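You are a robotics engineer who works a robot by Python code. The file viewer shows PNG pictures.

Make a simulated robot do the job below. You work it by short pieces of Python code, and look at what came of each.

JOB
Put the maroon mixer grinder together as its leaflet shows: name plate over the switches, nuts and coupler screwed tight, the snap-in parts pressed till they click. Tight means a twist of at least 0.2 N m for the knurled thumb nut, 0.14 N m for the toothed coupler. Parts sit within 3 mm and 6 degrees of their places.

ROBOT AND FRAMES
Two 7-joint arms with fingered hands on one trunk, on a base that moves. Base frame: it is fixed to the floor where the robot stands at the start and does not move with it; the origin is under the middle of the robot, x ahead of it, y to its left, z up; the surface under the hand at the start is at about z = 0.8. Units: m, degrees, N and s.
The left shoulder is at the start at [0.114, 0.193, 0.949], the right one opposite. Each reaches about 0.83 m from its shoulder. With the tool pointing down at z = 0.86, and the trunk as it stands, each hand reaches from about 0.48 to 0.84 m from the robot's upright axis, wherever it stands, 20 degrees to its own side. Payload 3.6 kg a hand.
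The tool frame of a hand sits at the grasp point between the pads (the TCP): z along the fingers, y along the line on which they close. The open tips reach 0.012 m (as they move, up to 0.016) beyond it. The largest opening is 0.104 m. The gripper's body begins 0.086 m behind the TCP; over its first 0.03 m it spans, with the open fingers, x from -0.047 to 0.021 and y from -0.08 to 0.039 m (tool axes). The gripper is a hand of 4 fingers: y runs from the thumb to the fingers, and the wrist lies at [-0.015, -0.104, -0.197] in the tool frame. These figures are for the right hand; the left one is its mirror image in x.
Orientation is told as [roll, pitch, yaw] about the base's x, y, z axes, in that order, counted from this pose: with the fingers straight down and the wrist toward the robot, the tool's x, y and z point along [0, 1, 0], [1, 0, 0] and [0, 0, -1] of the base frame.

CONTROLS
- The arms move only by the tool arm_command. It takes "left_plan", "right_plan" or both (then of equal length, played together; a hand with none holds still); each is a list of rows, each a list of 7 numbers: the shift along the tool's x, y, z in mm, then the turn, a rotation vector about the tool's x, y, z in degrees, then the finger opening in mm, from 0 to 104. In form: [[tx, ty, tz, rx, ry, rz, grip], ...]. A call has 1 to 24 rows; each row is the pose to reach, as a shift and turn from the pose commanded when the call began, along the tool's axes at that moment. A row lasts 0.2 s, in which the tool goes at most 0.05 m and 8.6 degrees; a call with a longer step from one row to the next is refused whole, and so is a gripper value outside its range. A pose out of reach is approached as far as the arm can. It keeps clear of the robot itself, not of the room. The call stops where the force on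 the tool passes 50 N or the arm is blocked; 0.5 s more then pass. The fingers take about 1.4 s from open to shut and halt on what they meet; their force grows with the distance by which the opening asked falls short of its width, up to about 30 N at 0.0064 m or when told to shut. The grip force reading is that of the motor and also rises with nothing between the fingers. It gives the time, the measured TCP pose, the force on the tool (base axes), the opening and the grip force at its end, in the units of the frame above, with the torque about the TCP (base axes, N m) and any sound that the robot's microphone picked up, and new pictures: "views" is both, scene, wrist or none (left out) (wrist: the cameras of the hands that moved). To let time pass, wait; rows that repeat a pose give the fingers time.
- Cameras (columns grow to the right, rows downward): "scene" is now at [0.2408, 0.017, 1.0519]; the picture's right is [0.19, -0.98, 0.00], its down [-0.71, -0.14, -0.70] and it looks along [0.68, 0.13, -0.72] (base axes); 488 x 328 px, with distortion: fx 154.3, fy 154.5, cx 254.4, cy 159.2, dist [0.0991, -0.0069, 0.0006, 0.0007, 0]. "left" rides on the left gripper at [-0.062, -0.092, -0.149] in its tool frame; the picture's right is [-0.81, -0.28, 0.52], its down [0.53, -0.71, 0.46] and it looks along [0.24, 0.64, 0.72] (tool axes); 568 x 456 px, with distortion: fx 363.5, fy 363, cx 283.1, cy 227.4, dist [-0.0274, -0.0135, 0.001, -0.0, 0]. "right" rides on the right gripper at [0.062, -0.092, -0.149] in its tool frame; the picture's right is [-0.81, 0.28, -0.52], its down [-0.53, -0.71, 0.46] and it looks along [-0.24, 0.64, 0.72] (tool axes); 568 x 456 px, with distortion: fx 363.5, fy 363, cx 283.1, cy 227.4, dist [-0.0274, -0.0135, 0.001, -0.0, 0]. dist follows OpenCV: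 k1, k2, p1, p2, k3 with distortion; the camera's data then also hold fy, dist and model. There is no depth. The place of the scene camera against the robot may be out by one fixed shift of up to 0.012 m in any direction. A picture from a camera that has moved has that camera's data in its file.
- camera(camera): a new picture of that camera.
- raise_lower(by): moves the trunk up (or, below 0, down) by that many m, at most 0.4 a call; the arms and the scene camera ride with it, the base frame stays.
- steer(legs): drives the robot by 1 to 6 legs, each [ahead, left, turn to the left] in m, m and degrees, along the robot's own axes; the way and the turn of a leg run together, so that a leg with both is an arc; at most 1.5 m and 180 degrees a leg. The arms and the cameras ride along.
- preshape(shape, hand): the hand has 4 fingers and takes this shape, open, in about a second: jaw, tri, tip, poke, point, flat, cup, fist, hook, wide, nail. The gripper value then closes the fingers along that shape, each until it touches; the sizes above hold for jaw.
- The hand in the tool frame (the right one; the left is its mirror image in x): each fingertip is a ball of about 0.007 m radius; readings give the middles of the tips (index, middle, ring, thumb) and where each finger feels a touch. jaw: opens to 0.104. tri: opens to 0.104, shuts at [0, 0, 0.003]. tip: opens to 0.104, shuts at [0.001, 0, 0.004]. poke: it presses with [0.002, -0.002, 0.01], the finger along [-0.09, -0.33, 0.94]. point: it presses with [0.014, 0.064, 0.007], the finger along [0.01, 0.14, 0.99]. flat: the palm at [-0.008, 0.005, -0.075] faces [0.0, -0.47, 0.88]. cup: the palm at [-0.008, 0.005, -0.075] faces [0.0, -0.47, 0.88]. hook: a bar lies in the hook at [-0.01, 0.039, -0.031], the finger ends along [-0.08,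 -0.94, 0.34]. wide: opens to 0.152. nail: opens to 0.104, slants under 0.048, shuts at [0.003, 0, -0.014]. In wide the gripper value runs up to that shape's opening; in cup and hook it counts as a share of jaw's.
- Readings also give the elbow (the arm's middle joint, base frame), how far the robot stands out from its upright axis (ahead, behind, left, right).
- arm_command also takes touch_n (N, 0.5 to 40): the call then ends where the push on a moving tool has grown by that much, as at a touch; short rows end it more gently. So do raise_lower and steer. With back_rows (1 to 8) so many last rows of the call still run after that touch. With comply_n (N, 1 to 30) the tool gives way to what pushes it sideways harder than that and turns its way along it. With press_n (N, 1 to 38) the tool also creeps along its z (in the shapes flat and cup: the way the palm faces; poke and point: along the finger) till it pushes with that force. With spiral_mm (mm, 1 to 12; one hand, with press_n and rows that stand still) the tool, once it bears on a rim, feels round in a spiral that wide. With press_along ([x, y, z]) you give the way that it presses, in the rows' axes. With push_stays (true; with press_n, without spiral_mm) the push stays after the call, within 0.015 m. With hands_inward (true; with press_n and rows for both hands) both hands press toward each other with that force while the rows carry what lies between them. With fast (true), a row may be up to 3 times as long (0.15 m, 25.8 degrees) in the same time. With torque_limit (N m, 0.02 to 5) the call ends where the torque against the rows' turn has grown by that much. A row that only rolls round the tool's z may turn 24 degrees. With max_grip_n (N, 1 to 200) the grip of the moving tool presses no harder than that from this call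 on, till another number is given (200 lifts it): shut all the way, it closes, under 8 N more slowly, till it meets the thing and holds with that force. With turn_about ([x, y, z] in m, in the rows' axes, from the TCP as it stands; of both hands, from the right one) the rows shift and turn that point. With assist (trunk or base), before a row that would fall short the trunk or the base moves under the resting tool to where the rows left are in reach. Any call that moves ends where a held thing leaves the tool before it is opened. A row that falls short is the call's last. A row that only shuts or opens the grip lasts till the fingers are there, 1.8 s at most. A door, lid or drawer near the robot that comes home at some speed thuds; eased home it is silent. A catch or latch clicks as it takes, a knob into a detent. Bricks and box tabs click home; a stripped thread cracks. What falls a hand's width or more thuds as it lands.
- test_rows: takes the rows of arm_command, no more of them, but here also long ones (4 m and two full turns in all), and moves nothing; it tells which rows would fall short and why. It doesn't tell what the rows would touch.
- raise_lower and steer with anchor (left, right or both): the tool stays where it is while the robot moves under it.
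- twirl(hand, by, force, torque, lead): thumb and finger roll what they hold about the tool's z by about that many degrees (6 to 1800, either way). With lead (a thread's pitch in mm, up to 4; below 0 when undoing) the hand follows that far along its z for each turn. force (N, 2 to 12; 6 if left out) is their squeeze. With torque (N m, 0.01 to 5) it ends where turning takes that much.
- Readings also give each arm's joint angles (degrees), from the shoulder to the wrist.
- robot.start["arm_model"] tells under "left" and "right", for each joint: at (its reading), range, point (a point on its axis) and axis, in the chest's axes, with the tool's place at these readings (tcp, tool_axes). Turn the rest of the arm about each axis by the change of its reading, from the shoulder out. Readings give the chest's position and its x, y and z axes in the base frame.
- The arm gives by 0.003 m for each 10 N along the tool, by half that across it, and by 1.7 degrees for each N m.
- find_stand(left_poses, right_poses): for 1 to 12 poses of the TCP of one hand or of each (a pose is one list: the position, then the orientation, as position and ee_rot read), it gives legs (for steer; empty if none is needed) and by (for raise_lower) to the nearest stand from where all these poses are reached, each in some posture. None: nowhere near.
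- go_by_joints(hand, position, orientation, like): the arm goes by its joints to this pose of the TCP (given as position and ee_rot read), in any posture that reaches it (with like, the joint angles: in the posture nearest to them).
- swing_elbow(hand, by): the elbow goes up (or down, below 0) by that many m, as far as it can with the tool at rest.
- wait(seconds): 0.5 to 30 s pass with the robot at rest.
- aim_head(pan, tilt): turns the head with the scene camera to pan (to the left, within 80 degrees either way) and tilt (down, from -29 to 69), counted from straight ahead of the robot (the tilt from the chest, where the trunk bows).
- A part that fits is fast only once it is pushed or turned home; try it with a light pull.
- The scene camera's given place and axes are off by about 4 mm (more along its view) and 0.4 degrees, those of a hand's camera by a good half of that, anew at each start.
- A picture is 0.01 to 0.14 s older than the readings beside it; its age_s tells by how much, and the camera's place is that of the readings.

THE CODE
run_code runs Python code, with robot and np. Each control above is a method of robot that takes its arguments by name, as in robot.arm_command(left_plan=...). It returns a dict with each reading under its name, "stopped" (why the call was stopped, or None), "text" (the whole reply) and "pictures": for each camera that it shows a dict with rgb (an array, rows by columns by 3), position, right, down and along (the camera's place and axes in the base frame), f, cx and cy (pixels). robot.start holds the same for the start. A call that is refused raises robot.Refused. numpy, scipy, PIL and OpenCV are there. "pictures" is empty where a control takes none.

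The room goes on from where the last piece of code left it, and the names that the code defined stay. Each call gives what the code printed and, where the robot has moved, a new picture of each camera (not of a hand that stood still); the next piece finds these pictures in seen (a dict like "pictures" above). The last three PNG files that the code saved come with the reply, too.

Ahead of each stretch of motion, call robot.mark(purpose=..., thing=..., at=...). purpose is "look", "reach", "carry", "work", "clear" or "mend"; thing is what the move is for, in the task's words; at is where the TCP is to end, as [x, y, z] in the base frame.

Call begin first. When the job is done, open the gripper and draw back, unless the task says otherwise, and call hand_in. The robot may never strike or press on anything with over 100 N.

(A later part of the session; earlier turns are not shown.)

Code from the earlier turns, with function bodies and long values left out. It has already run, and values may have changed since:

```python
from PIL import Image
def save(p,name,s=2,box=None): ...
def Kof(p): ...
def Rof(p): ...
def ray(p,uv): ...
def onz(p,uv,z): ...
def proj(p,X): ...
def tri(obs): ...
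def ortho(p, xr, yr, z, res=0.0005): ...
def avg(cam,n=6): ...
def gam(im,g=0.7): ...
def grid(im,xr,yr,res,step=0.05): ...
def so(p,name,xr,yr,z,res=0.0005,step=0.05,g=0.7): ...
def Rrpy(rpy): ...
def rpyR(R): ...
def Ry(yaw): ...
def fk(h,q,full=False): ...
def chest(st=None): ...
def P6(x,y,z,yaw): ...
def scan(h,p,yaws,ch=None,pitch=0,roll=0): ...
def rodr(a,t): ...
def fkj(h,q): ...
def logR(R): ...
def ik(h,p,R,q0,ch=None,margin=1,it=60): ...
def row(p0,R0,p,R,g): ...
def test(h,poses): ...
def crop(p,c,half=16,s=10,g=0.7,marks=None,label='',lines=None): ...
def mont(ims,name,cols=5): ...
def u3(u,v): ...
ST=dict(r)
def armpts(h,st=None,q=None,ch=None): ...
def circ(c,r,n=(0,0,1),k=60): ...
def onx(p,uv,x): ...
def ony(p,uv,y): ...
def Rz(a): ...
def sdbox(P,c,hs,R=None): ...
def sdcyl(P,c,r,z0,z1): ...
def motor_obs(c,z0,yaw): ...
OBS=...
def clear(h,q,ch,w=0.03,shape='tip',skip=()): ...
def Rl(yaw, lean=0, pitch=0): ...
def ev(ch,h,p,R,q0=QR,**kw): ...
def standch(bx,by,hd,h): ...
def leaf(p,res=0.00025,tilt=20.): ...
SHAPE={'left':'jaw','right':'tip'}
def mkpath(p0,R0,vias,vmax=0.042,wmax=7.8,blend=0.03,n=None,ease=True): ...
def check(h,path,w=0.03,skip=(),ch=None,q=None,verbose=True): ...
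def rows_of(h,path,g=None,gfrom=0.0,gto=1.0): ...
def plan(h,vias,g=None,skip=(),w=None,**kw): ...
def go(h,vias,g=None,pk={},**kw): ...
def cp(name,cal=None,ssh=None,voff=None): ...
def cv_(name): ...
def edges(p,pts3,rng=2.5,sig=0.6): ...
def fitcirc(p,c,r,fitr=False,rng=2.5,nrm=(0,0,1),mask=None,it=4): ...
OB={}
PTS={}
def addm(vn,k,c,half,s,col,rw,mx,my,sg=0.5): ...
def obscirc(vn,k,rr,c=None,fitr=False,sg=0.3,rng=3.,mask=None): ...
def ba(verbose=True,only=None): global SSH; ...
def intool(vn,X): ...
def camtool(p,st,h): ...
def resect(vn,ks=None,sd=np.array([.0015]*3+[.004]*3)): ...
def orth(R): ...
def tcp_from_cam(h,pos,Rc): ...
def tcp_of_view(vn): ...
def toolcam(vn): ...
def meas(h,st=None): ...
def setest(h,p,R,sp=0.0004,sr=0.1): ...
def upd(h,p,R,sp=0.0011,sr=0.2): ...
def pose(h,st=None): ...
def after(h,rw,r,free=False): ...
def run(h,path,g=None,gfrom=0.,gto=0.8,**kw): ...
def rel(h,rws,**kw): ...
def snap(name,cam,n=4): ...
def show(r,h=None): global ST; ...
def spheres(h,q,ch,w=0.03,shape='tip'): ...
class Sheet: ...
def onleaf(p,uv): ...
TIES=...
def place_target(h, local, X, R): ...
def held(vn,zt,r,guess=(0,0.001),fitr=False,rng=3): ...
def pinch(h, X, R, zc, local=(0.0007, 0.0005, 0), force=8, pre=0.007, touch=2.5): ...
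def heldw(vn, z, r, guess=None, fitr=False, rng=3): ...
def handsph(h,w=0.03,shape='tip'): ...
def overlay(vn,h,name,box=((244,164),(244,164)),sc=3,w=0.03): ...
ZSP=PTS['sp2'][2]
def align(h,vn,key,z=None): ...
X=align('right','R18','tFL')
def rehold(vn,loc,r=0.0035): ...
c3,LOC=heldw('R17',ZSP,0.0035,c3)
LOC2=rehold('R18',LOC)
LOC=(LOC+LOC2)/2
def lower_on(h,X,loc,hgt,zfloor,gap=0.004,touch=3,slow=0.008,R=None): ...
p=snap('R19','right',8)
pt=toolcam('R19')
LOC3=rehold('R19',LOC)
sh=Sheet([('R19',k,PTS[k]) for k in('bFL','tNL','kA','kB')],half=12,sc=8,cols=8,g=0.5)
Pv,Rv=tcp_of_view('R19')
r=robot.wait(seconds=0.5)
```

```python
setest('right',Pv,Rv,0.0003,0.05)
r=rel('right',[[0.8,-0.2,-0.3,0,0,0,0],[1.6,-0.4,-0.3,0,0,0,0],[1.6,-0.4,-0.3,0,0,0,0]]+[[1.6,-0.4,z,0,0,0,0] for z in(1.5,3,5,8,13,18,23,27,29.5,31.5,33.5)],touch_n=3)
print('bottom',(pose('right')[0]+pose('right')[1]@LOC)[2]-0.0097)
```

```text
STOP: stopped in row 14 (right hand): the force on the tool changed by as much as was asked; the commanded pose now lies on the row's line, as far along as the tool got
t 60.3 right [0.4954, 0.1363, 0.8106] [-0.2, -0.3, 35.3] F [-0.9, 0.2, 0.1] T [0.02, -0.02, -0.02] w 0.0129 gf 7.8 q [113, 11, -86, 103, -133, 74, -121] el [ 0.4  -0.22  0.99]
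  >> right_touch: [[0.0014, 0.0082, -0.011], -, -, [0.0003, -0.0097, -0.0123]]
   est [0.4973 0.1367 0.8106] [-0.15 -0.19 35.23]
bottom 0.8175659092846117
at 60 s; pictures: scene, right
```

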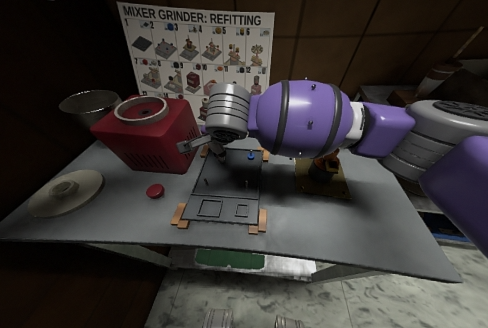

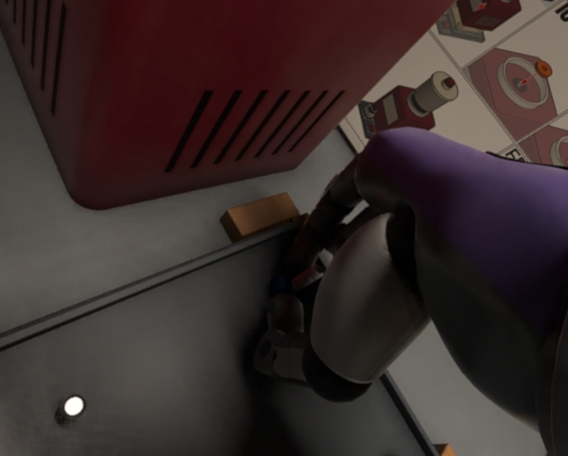

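```python
so(cv_('R2'),'o1.png',(0.55,0.88),(-0.35,-0.03),0.818,0.0003,0.05)
G=dict(knob=(0.627,-0.269,0.826),coup=(0.742,-0.217,0.822),nD=(0.812,-0.253,0.818),red=(0.812,-0.292,0.83),b1=(0.595,-0.167,0.831),b2=(0.597,-0.283,0.831),fan=(0.765,-0.144,0.822),wa=(0.637,-0.179,0.809),nC=PTS['nC'])
sh=Sheet([(v,k,c) for v in('R1','R2','R3','R6','S5') for k,c in G.items()],half=16,sc=6,cols=9)
```

```text
at 60 s; pictures: o1.png, a1.png
```

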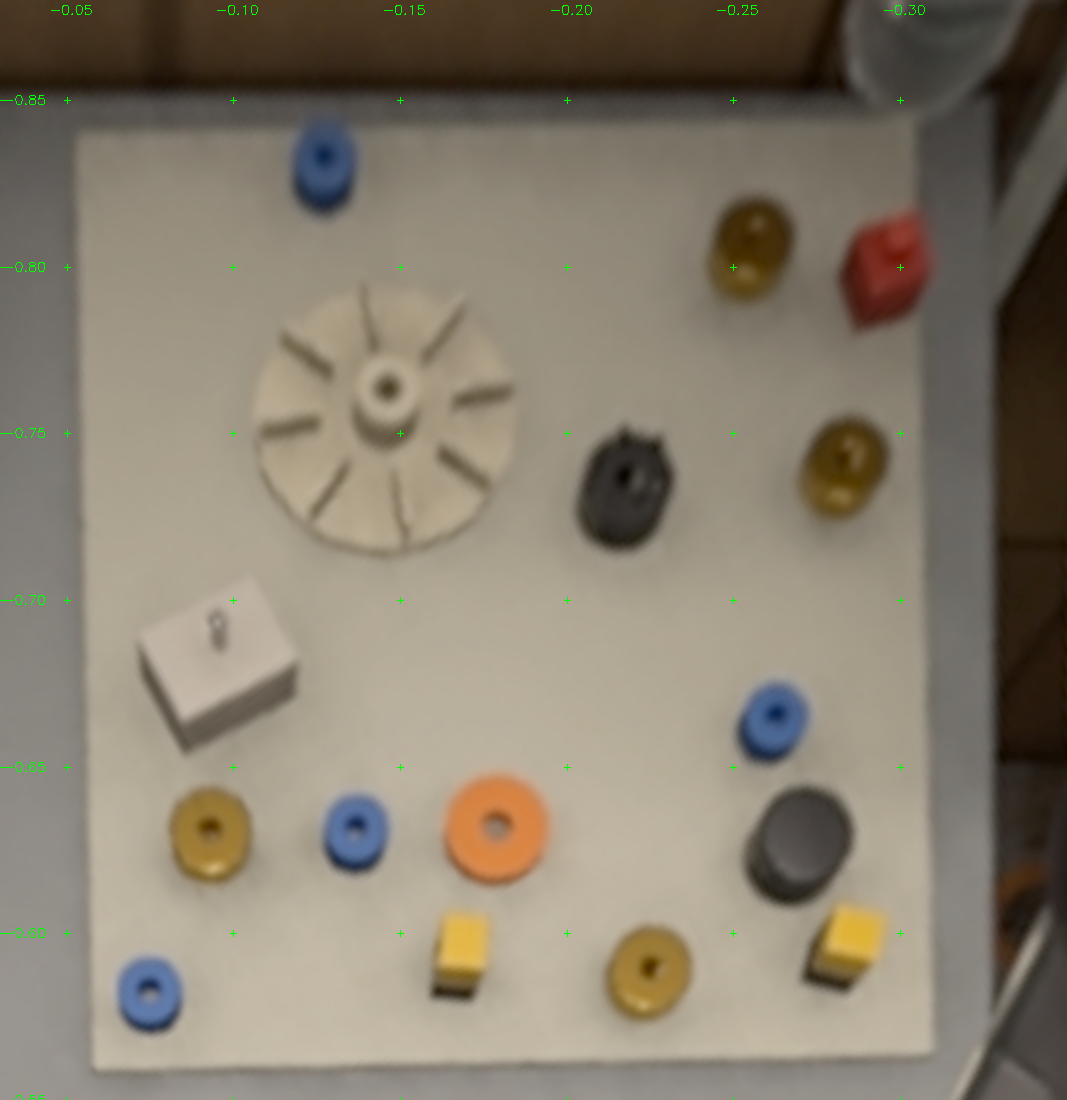

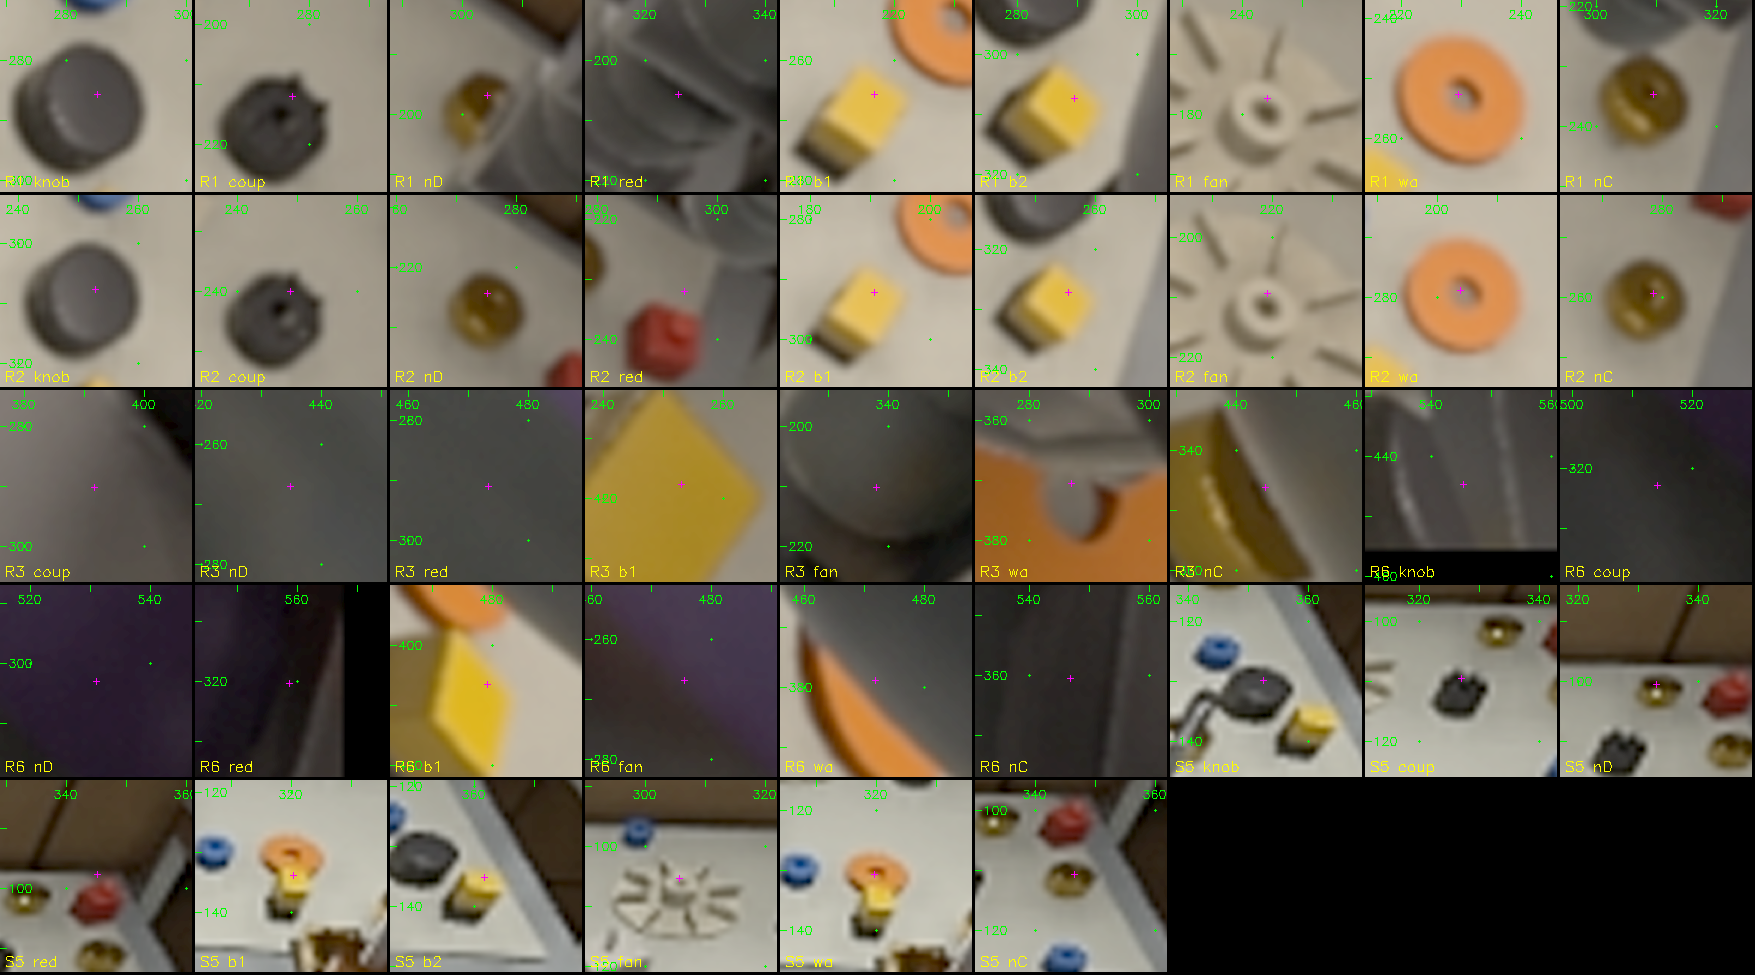

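```python
sh.pick([(96,98,.5),(283,114,.5),(869,95,.5),(1066,97,.5),(1267,110),(1463,94),(93,292,.5),(281,309,.5),(488,304,.7),(675,337,.7),(874,294,.5),(1064,291,.5),(1267,307),(1466,292),(1649,293,.6),
(668,492,.6),(1086,508,.7),(472,703,.6),(1257,686,.5),(1461,688,.7),(1659,685,.6),(99,890,.7),(293,879,.6),(484,880,.6),(680,887,.6),(877,873,.6),(1071,875,.6)])
TIES+=[('b1','b2',0),('nA','nD',0)]
ba(only=[])
```

```text
left [ 0.76 -0.5  -2.09] [-0.06  0.12  0.01] sd [1.5 1.4 1.4] [0.16 0.18 0.16]
right [-0.69  1.69  2.38] [-0.1  -0.01  0.08] sd [1.2 1.2 1.1] [0.12 0.13 0.13]
scene [ 1.17 -0.29  0.45] [-0.43  0.31 -0.21] sd [3.5 3.1 3.3] [0.25 0.23 0.19]
ssh [ 1.0883 -1.7015  1.9146]
R3 rms 0.25 [-0.   0.6 -0.8] [-0.03  0.05  0.03] [('mNL', array([1. , 0.1]))]
R6 rms 0.48 [-0.2 -0.2 -0.1] [-0.02 -0.09  0.2 ] [('bFL', array([ 0.9, -0.5])), ('kE', array([-1. ,  0.6])), ('b1', array([ 0.3, -1.9]))]
b1 [ 0.5945 -0.1674  0.8289]~1.5; b2 [ 0.5973 -0.2826  0.8289]~1.7; bFL [0.4947 0.1371 0.8136]~1.5; bFR [0.4956 0.0396 0.8136]~1.5; bNL [0.3976 0.1373 0.8136]~2.1; bNR [0.3984 0.0397 0.8136]~2.1; coup [ 0.7365 -0.2175  0.8196]~4.7; fan [ 0.7634 -0.1463  0.819 ]~4.3; kA [0.4927 0.1872 0.8109]~1.4; kB [0.5377 0.1874 0.8109]~1.5; kC [0.5434 0.1523 0.8109]~1.5; kD [0.4931 0.0048 0.8109]~1.4; kE [ 0.4929 -0.0115  0.8109]~1.4; knob [ 0.6291 -0.271   0.8203]~3.6; lfBL [0.6442 0.104  0.8143]~1.6; lfC [0.6651 0.0778 0.8509]~1.6; lfR [0.6477 0.0633 0.8218]~1.6; lfS [0.8318 0.0021 0.8019]~2.7; lfTL [0.6784 0.1038 0.8729]~1.7; mFL [ 0.8568 -0.0517  0.8018]~2.3; mNL [ 0.5655 -0.0569  0.8018]~1.4; nA [ 0.6311 -0.093   0.8186]~1.6; nB [ 0.5897 -0.2254  0.8186]~1.6; nC [ 0.7428 -0.2844  0.8186]~2.1; nD [ 0.8079 -0.2548  0.8186]~2.7; plFL [ 0.5281 -0.0898  0.804 ]~1.4; red [ 0.7971 -0.2952  0.8261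]~6.1; sp1 [ 0.5845 -0.0747  0.8151]~1.4; sp2 [ 0.6333 -0.1372  0.8151]~1.5; sp3 [ 0.6667 -0.2636  0.8151]~1.6; sp4 [ 0.8351 -0.1272  0.8151]~1.9; sw1 [ 0.6589 -0.085   0.8249]~2.1; swS [ 0.6813 -0.0953  0.8363]~2.1; tFL [0.4954 0.1372 0.8435]~1.4; tFR [0.4959 0.0397 0.8435]~1.4; tNL [0.3971 0.1375 0.8435]~1.4; tNR [0.3988 0.0389 0.8435]~1.6; wa [ 0.6334 -0.1794  0.8149]~2.3
at 60 s; pictures: none, as the robot has not moved
```

```python
def cyl(c,r,z1,z0=0.8): return lambda P:sdcyl(P,c,r,z0,z1)
OBS.update(knob=cyl((0.628,-0.270),.0145,.823),coup=cyl((0.7365,-0.2175),.013,.827),fan=cyl((0.7634,-0.1463),.04,.817),red=cyl((0.80,-0.296),.0135,.828),
 b1=cyl((0.5945,-0.1674),.0095,.83),b2=cyl((0.5973,-0.2826),.0095,.83),wa=cyl((0.637,-0.180),.016,.809),sw=lambda P:sdbox(P,(0.6815,-0.095,0.815),(.014,.019,.011),Rz(33)),
 nA=cyl(PTS['nA'].copy(),.0125,.819),nB=cyl(PTS['nB'].copy(),.0125,.819),nC=cyl(PTS['nC'].copy(),.0125,.819),nD=cyl(PTS['nD'].copy(),.0125,.819))
def tryposes(h,p,Rs,w=0.03,skip=(),ch=None,q0=None,loc=(0,0,0),n=3):
    ch=ch or chest()
    for o in Rs:
        R=Rl(*o) if not np.isscalar(o) else Ry(o);T=np.array(p)-R@(np.array(loc)*([-1,1,1] if h=='left' else 1))
        q=np.array(ST[h+'_joint angles'],float) if q0 is None else np.array(q0,float)
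        c,C=ch;P,Rt,_,_=fkj(h,q)
        for pp,RR in mkpath(c+C@P,C@Rt,[(T,R)],vmax=0.08,wmax=20,ease=False): q,ep,er=ik(h,pp,RR,q,ch,margin=0)
        print(o,'err %.0f %.0f'%(ep,er),clear(h,q,ch,w,SHAPE[h],skip)[:n],q.round(0))
tryposes('right',(0.6667,-0.2636,0.798),[-70,-55,-40,20],loc=(0.002,-0.001,0))
for k in('tNR','tNL'): print(k);tryposes('right',np.r_[PTS[k][:2],0.808],[-45,-20,0,20,45],w=0.024,n=2)
```

```text
-70 err 0 0 [(0.016, 'knob', 15), (0.019, 'wa', 5), (0.031, 'b2', 15)] [ 112.   30.  -77.   69. -139.  102.  -77.]
-55 err 0 0 [(0.013, 'knob', 4), (0.022, 'wa', 5), (0.028, 'nB', 5)] [ 112.   36.  -78.   77. -138.   94.  -87.]
-40 err 0 0 [(0.008, 'knob', 4), (0.021, 'nB', 5), (0.029, 'nC', 1)] [ 112.   41.  -79.   83. -137.   85.  -98.]
20 err 0 0 [(-0.016, 'knob', 5), (0.008, 'b2', 5), (0.023, 'nC', 13)] [ 112.   51.  -80.   78. -103.   51. -172.]
tNR
-45 err 0 0 [(0.066, 'housing', 11), (0.071, 'motor', 16)] [ 127.    1. -100.  115. -106.  114.  -23.]
-20 err 0 0 [(0.055, 'motor', 16), (0.11, 'housing', 11)] [ 119.    8.  -95.  125. -125.  115.  -49.]
0 err 0 0 [(0.055, 'motor', 17), (0.148, 'housing', 11)] [ 108.   15.  -86.  131. -140.  113.  -76.]
20 err 0 0 [(0.062, 'motor', 18), (0.143, 'housing', 2)] [ 110.   23.  -87.  135. -140.   96.  -94.]
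45 err 0 0 [(0.064, 'motor', 19), (0.136, 'housing', 1)] [ 111.   32.  -87.  134. -133.   75. -121.]
tNL
-45 err 0 0 [(0.037, 'housing', 11), (0.094, 'motor', 16)] [ 126.  -16.  -99.   94. -106.  114.  -27.]
-20 err 0 0 [(0.048, 'motor', 16), (0.062, 'housing', 7)] [ 118.   -9.  -94.  106. -125.  115.  -51.]
0 err 0 0 [(0.023, 'motor', 16), (0.054, 'housing', 2)] [ 108.   -3.  -87.  114. -141.  113.  -76.]
20 err 0 0 [(0.029, 'motor', 16), (0.045, 'housing', 2)] [ 110.    4.  -88.  119. -140.   98.  -92.]
45 err 0 0 [(0.038, 'housing', 1), (0.043, 'motor', 17)] [ 112.   12.  -88.  121. -135.   79. -116.]
at 60 s; pictures: none, as the robot has not moved
```

```python
robot.mark(purpose='clear',thing='blue spacer',at=[0.497,0.137,0.87])
r=rel('right',[[0,0,-0.5,0,0,0,25]])
robot.mark(purpose='reach',thing='blue spacer',at=[0.666,-0.265,0.798])
P_,R_=pose('right');R1_=Ry(-55);T=PTS['sp3']-R1_@np.array([0.0015,-0.001,0]);T[2]=0.826
path=plan('right',[(P_+[0,0,0.06],R_),((0.58,-0.03,0.905),Ry(-5)),(T+[0,0,0.05],Ry(-50)),(T,R1_)],g=31)
r=run('right',path,g=31,gfrom=0.3)
p=snap('R20','right')
c2,loc=heldw('R20',ZSP,0.01,PTS['sp3'],rng=5)
Image.fromarray(crop(p,proj(p,c2),(40,35),8,0.5,lines=[proj(p,circ(c2,0.01))])).save('a1.png')
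```

```text
t 61.6 right [0.4953, 0.1363, 0.8105] [-0.2, -0.3, 35.3] F [-0.4, -0.6, 0.8] T [0.05, -0.01, 0.01] w 0.0247 gf 0.0 q [113, 11, -86, 103, -133, 74, -121] el [ 0.4  -0.22  0.99]
  >> right_touch: [[0.0002, 0.03, -0.0089], -, -, -]
   est [0.4971 0.1366 0.8108] [-0.15 -0.2  35.23]
check right 16 rows; unreach [] clear [(0.021, 'knob', 'row15', 's4'), (0.03, 'motor', 'row0', 's18'), (0.037, 'nB', 'row15', 's5')] q [ 116.   36.  -79.   78. -136.   96.  -87.]
every row is in reach
t 65.3 right [0.665, -0.2654, 0.8253] [-0.1, 0.2, -55.1] F [-0.6, -0.4, 0.5] T [0.01, -0.01, 0.0] w 0.0302 gf 0.0 q [116, 36, -81, 78, -135, 95, -87] el [ 0.36 -0.36  1.02]
   est [ 0.6652 -0.2654  0.8255] [ -0.09   0.17 -55.09]
world [ 0.6679 -0.2647  0.8151] in tool [ 1.94  1.13 10.4 ] r 10.00 e 0.30
at 65 s; pictures: scene, right, a1.png
```

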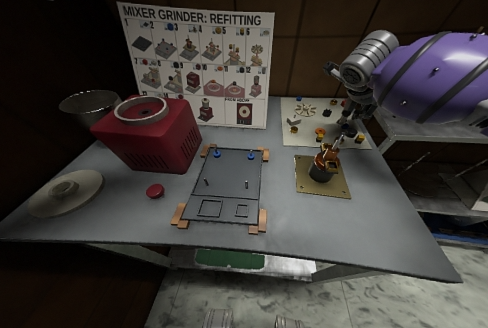

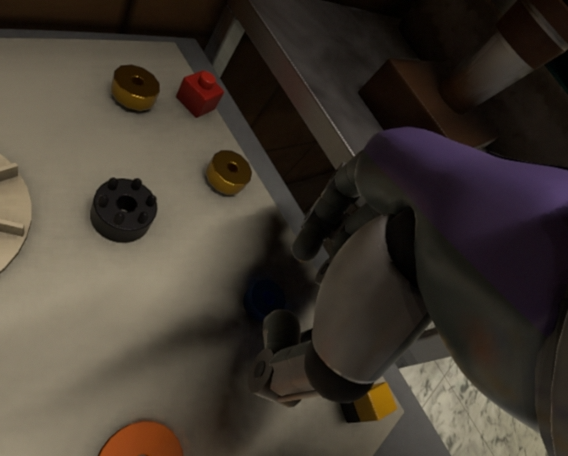

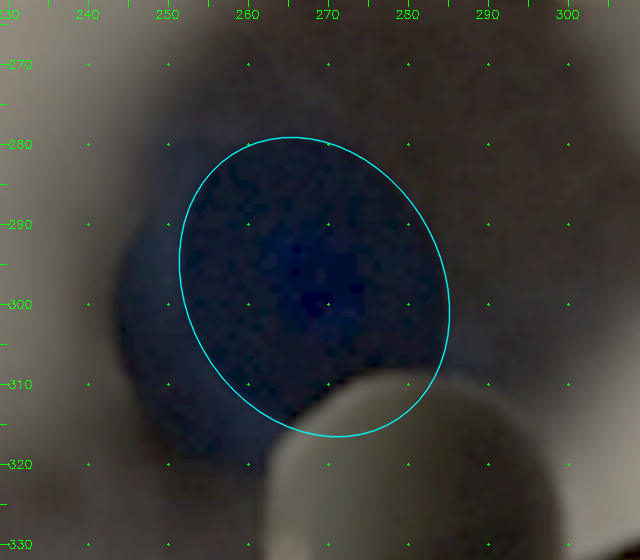

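```python
OB[('R20','sp3')]=(proj(p,c2),0.5)
sh=Sheet([('R20',k,PTS[k]) for k in('nC','nD','coup','red','b2','wa')],half=36,sc=6,cols=4,g=0.5)
```

```text
at 65 s; pictures: a1.png
```

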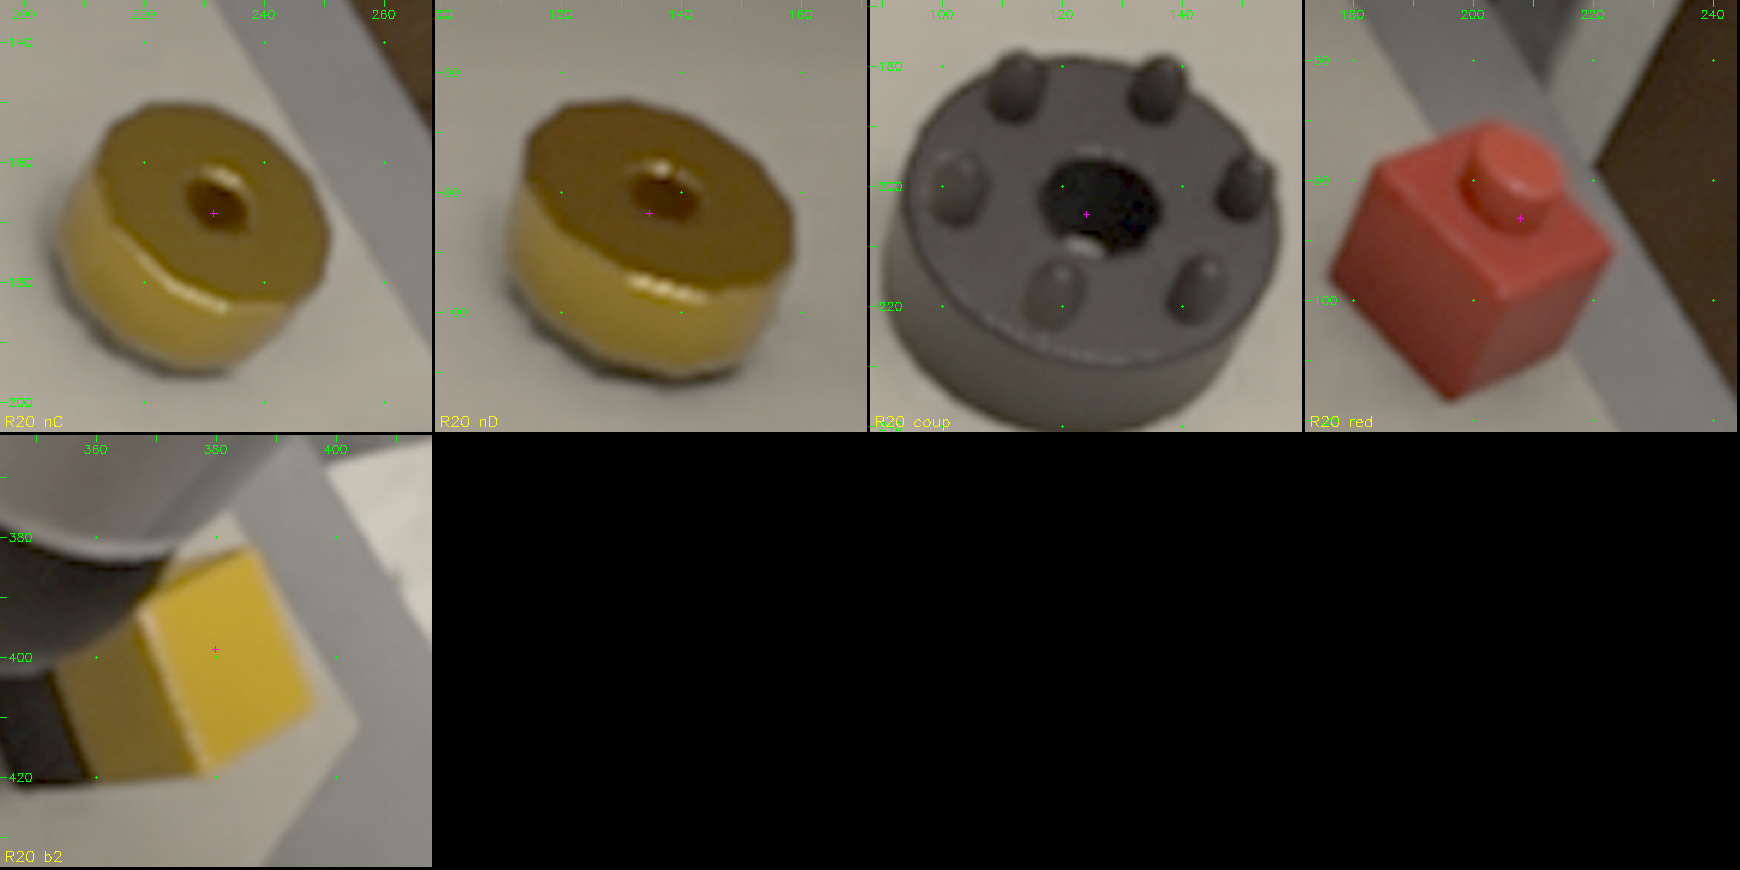

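```python
sh.pick([(217,202),(665,197),(1100,207),(1519,160,.5),(228,660,.5)])
del OB[('R6','b1')];del OB[('R3','wa')]
ba(only=['R20'])
X=align('right','R20','sp3')
def nailpick(h,X,R,zc=0.7985,local=(0.0018,-0.0008,0),force=8):
    local=np.array(local)*([-1,1,1] if h=='left' else 1)
    T=np.array(X,float)-R@local;T[2]=zc
    go(h,[(T+[0,0,0.005],R)],pk=dict(vmax=0.016))
    run(h,[(T+[0,0,z],R) for z in(0.0025,0,-0.002,-0.003)],touch_n=2.5)
    r=rel(h,[[0,0,0,0,0,0,0]],max_grip_n=force);print(r[h+'_fingertips']);return r
r=nailpick('right',X,Ry(-55))
p=snap('R21','right',8)
c3,LOC=heldw('R21',ZSP,0.01,X)
Image.fromarray(crop(p,proj(p,c3),(40,35),8,0.42,lines=[proj(p,circ(c3,0.01)),proj(p,circ(c3,0.0035))])).save('a1.png')
```

```text
left [ 0.94 -0.54 -2.12] [-0.05  0.12  0.01] sd [1.4 1.3 1.3] [0.16 0.18 0.16]
right [-0.66  1.87  2.42] [-0.11  0.02  0.01] sd [0.9 0.9 0.8] [0.12 0.12 0.13]
scene [ 1.13 -0.21  0.32] [-0.38  0.38 -0.26] sd [3.5 3.1 3.3] [0.25 0.23 0.18]
ssh [ 1.0165 -1.6689  1.4659]
R2 rms 0.39 [-0.6  0.2  0.4] [ 0.05  0.04 -0.11] [('red', array([ 0.7, -2.2]))]
R20 rms 0.12 [-0.2 -0.  -0.3] [0.04 0.15 0.09] []
R3 rms 0.25 [ 0.   0.6 -0.7] [-0.04  0.04  0.03] [('mNL', array([1., 0.]))]
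R6 rms 0.36 [-0.2 -0.2 -0. ] [ 0.02 -0.09  0.13] [('bFL', array([ 1. , -0.5]))]
b1 [ 0.5942 -0.1671  0.8308]~1.0; b2 [ 0.5963 -0.2817  0.8308]~1.1; bFL [0.4948 0.1368 0.8134]~1.1; bFR [0.4957 0.0392 0.8134]~1.1; bNL [0.3976 0.1369 0.8134]~1.9; bNR [0.3985 0.0394 0.8134]~1.9; coup [ 0.7343 -0.2171  0.8224]~2.0; fan [ 0.7633 -0.1465  0.8195]~4.2; kA [0.4927 0.1869 0.8107]~1.1; kB [0.5378 0.1871 0.8107]~1.2; kC [0.5435 0.152  0.8107]~1.1; kD [0.4932 0.0044 0.8107]~0.9; kE [ 0.493  -0.0119  0.8107]~0.9; knob [ 0.629  -0.2712  0.821 ]~3.6; lfBL [0.6443 0.1036 0.8142]~1.2; lfC [0.6652 0.0774 0.8509]~1.1; lfR [0.6478 0.0629 0.8217]~1.1; lfS [0.8321 0.0019 0.8017]~2.4; lfTL [0.6784 0.1034 0.8729]~1.3; mFL [ 0.8571 -0.052   0.8017]~1.8; mNL [ 0.5657 -0.0573  0.8017]~0.9; nA [ 0.6309 -0.0934  0.819 ]~1.0; nB [ 0.5898 -0.2257  0.819 ]~1.0; nC [ 0.7427 -0.2845  0.819 ]~1.3; nD [ 0.8078 -0.256   0.819 ]~1.6; plFL [ 0.5282 -0.0902  0.8039]~0.9; red [ 0.8001 -0.295   0.8292]~3.0; sp1 [ 0.5846 -0.0751  0.8151]~0.9; sp2 [ 0.6335 -0.1375  0.8151]~0.9; sp3 [ 0.6672 -0.2643  0.8151]~1.0; sp4 [ 0.8353 -0.1276  0.8151]~1.4; sw1 [ 0.659  -0.0854  0.8249]~2.0; swS [ 0.6815 -0.0956  0.8363]~1.8; tFL [0.4955 0.1369 0.8432]~1.0; tFR [0.496  0.0393 0.8432]~1.0; tNL [0.3971 0.1372 0.8432]~1.0; tNR [0.3988 0.0386 0.8432]~1.3; wa [ 0.6365 -0.1804  0.8109]~3.9
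view tcp [ 0.6654 -0.2648  0.8251] est [ 0.6657 -0.2649  0.8255] target [ 0.6672 -0.2644  0.8151] [ 0.6672 -0.2643  0.8151] in tool [ 1.82  0.8  10.  ]
t 66.3 right [0.6648, -0.2663, 0.8027] [0.2, 0.0, -55.2] F [-0.3, 0.3, -0.2] T [0.0, 0.01, -0.01] w 0.0302 gf 0.0 q [114, 36, -82, 77, -136, 93, -85] el [ 0.36 -0.35  1.01]
   est [ 0.6661 -0.266   0.8035] [  0.02  -0.   -55.02]
STOP: stopped in row 4 (right hand): the force on the tool changed by as much as was asked; the commanded pose now lies on the row's line, as far along as the tool got
t 67.7 right [0.6646, -0.2672, 0.7985] [0.3, -0.1, -55.2] F [0.3, -0.7, 0.6] T [0.01, -0.04, -0.01] w 0.0304 gf 0.1 q [114, 36, -82, 77, -136, 92, -85] el [ 0.36 -0.35  1.  ]
  >> right_touch: [[0.006, 0.0179, -0.0074], -, -, -]
   est [ 0.6661 -0.2661  0.7985] [  0.03  -0.01 -55.02]
t 69.2 right [0.6646, -0.2672, 0.7983] [0.3, -0.1, -55.2] F [0.0, 0.5, 1.1] T [0.0, -0.02, 0.02] w 0.0141 gf 7.8 q [114, 36, -82, 77, -136, 92, -85] el [ 0.35 -0.35  1.  ]
  >> right_touch: [[0.0014, 0.0094, -0.0114], -, -, [0.0028, -0.0104, -0.0143]]
   est [ 0.6659 -0.2662  0.7984] [  0.06  -0.02 -55.04]
[[0.0032, 0.0135, -0.0143], [-0.0073, -0.0043, -0.0527], [-0.0246, -0.0074, -0.0595], [0.0021, -0.0163, -0.0154]]
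world [ 0.6683 -0.2635  0.8151] in tool [  3.44  -0.88 -16.67] r 10.00 e 0.51
at 69 s; pictures: scene, right, a1.png
```

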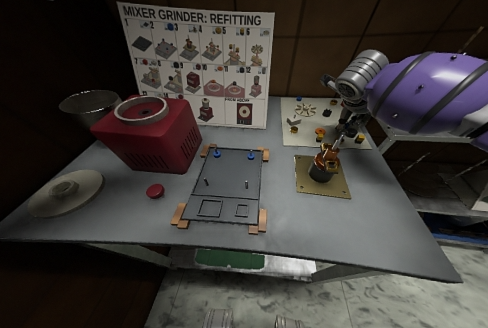

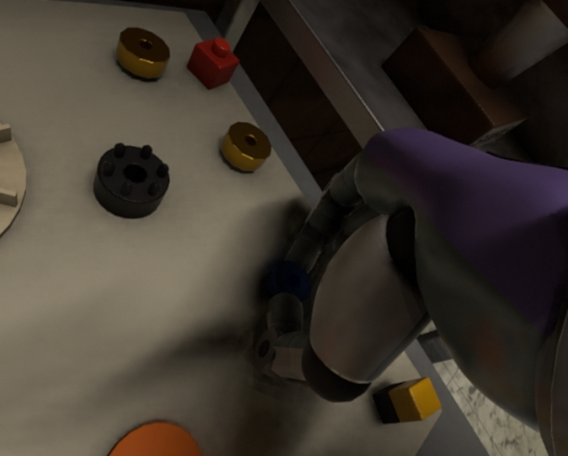

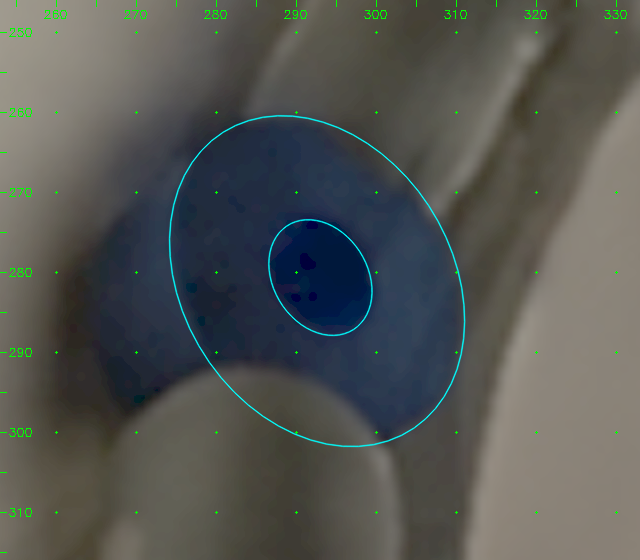

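```python
c3,LOC=heldw('R21',ZSP,0.0035,c3)
robot.mark(purpose='carry',thing='blue spacer',at=[0.397,0.137,0.816])
P_,R_=pose('right');R1_=Ry(20)
T=PTS['tNL']-R1_@(LOC*[1,1,0]);T[2]=0.866
path=plan('right',[(P_+[0,0,0.008],R_),(P_+[0,0,0.08],R_),((0.57,-0.03,0.91),Ry(-5)),(T+[0.02,-0.02,0.025],R1_),(T,R1_)],skip=('knob',))
r=run('right',path)
p=snap('R22','right',6)
LOC2=rehold('R22',LOC)
sh=Sheet([('R22',k,PTS[k]) for k in('tNL','bNL','tFL','tFR','tNR','kA','kB','lfC','lfR','lfBL')],half=12,sc=8,cols=8,g=0.5)
```

```text
world [ 0.6685 -0.2638  0.8151] in tool [  3.41  -0.5  -16.67] r 3.50 e 0.26
check right 16 rows; unreach [] clear [(0.036, 'nB', 'row0', 's5'), (0.036, 'wa', 'row0', 's5'), (0.041, 'side', 'row0', 's13')] q [ 120.    4.  -84.  120. -129.   99.  -90.]
every row is in reach
t 73.0 right [0.3963, 0.1345, 0.8655] [0.1, -0.1, 19.9] F [-0.1, -0.5, 0.6] T [0.01, 0.0, -0.03] w 0.0134 gf 7.8 q [123, 4, -86, 120, -128, 97, -88] el [ 0.4  -0.19  1.04]
  >> right_touch: [[0.0021, 0.0091, -0.0121], -, -, [0.0023, -0.0101, -0.0133]]
   est [0.3968 0.1344 0.8656] [ 0.08 -0.08 19.92]
held [  3.55  -0.12 -16.67] 0.2041077220343844
at 73 s; pictures: scene, right, a1.png
```

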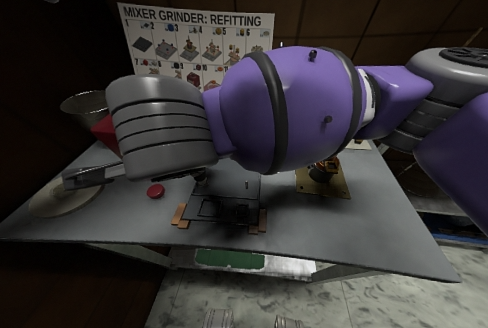

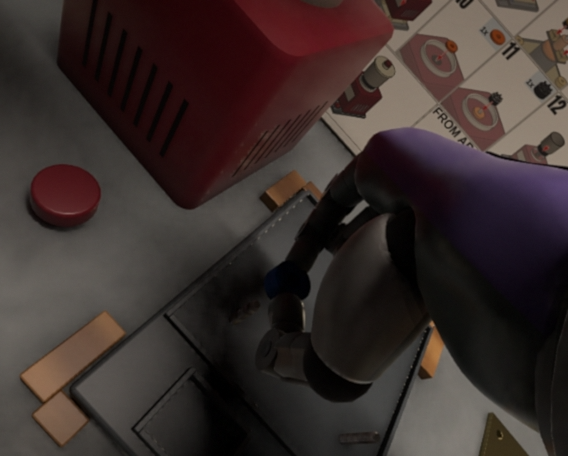

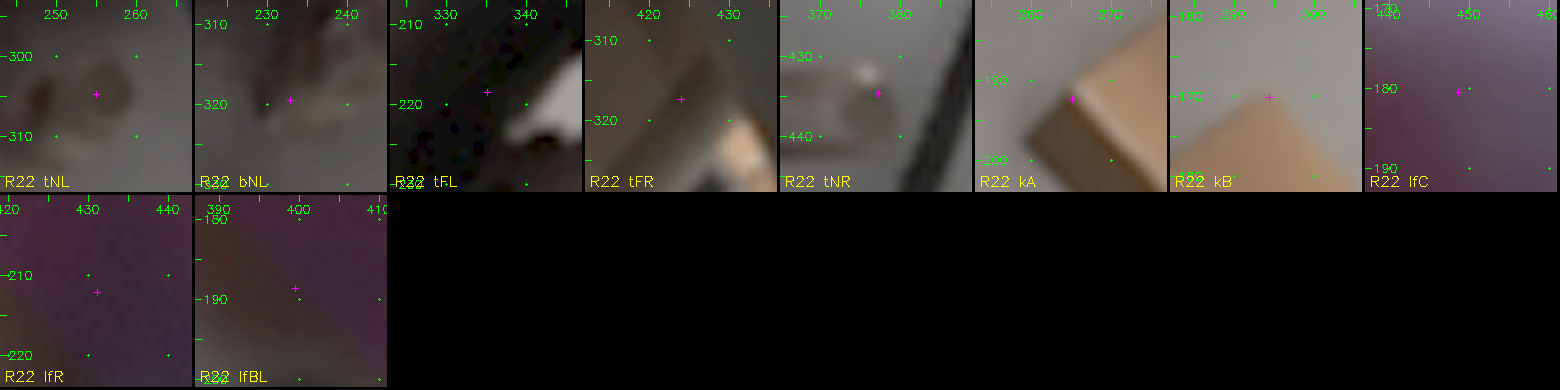

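```python
sh.pick([(101,99,.6),(863,100,.6),(1072,88,.7),(1266,90,.8)])
Image.fromarray(crop(cv_('R22'),(160,370),(160,86),5,0.5)).save('a1.png')
Image.fromarray(crop(cv_('S3'),(192,110),(80,55),10,0.6)).save('a2.png')
```

```text
at 73 s; pictures: a1.png, a2.png
```

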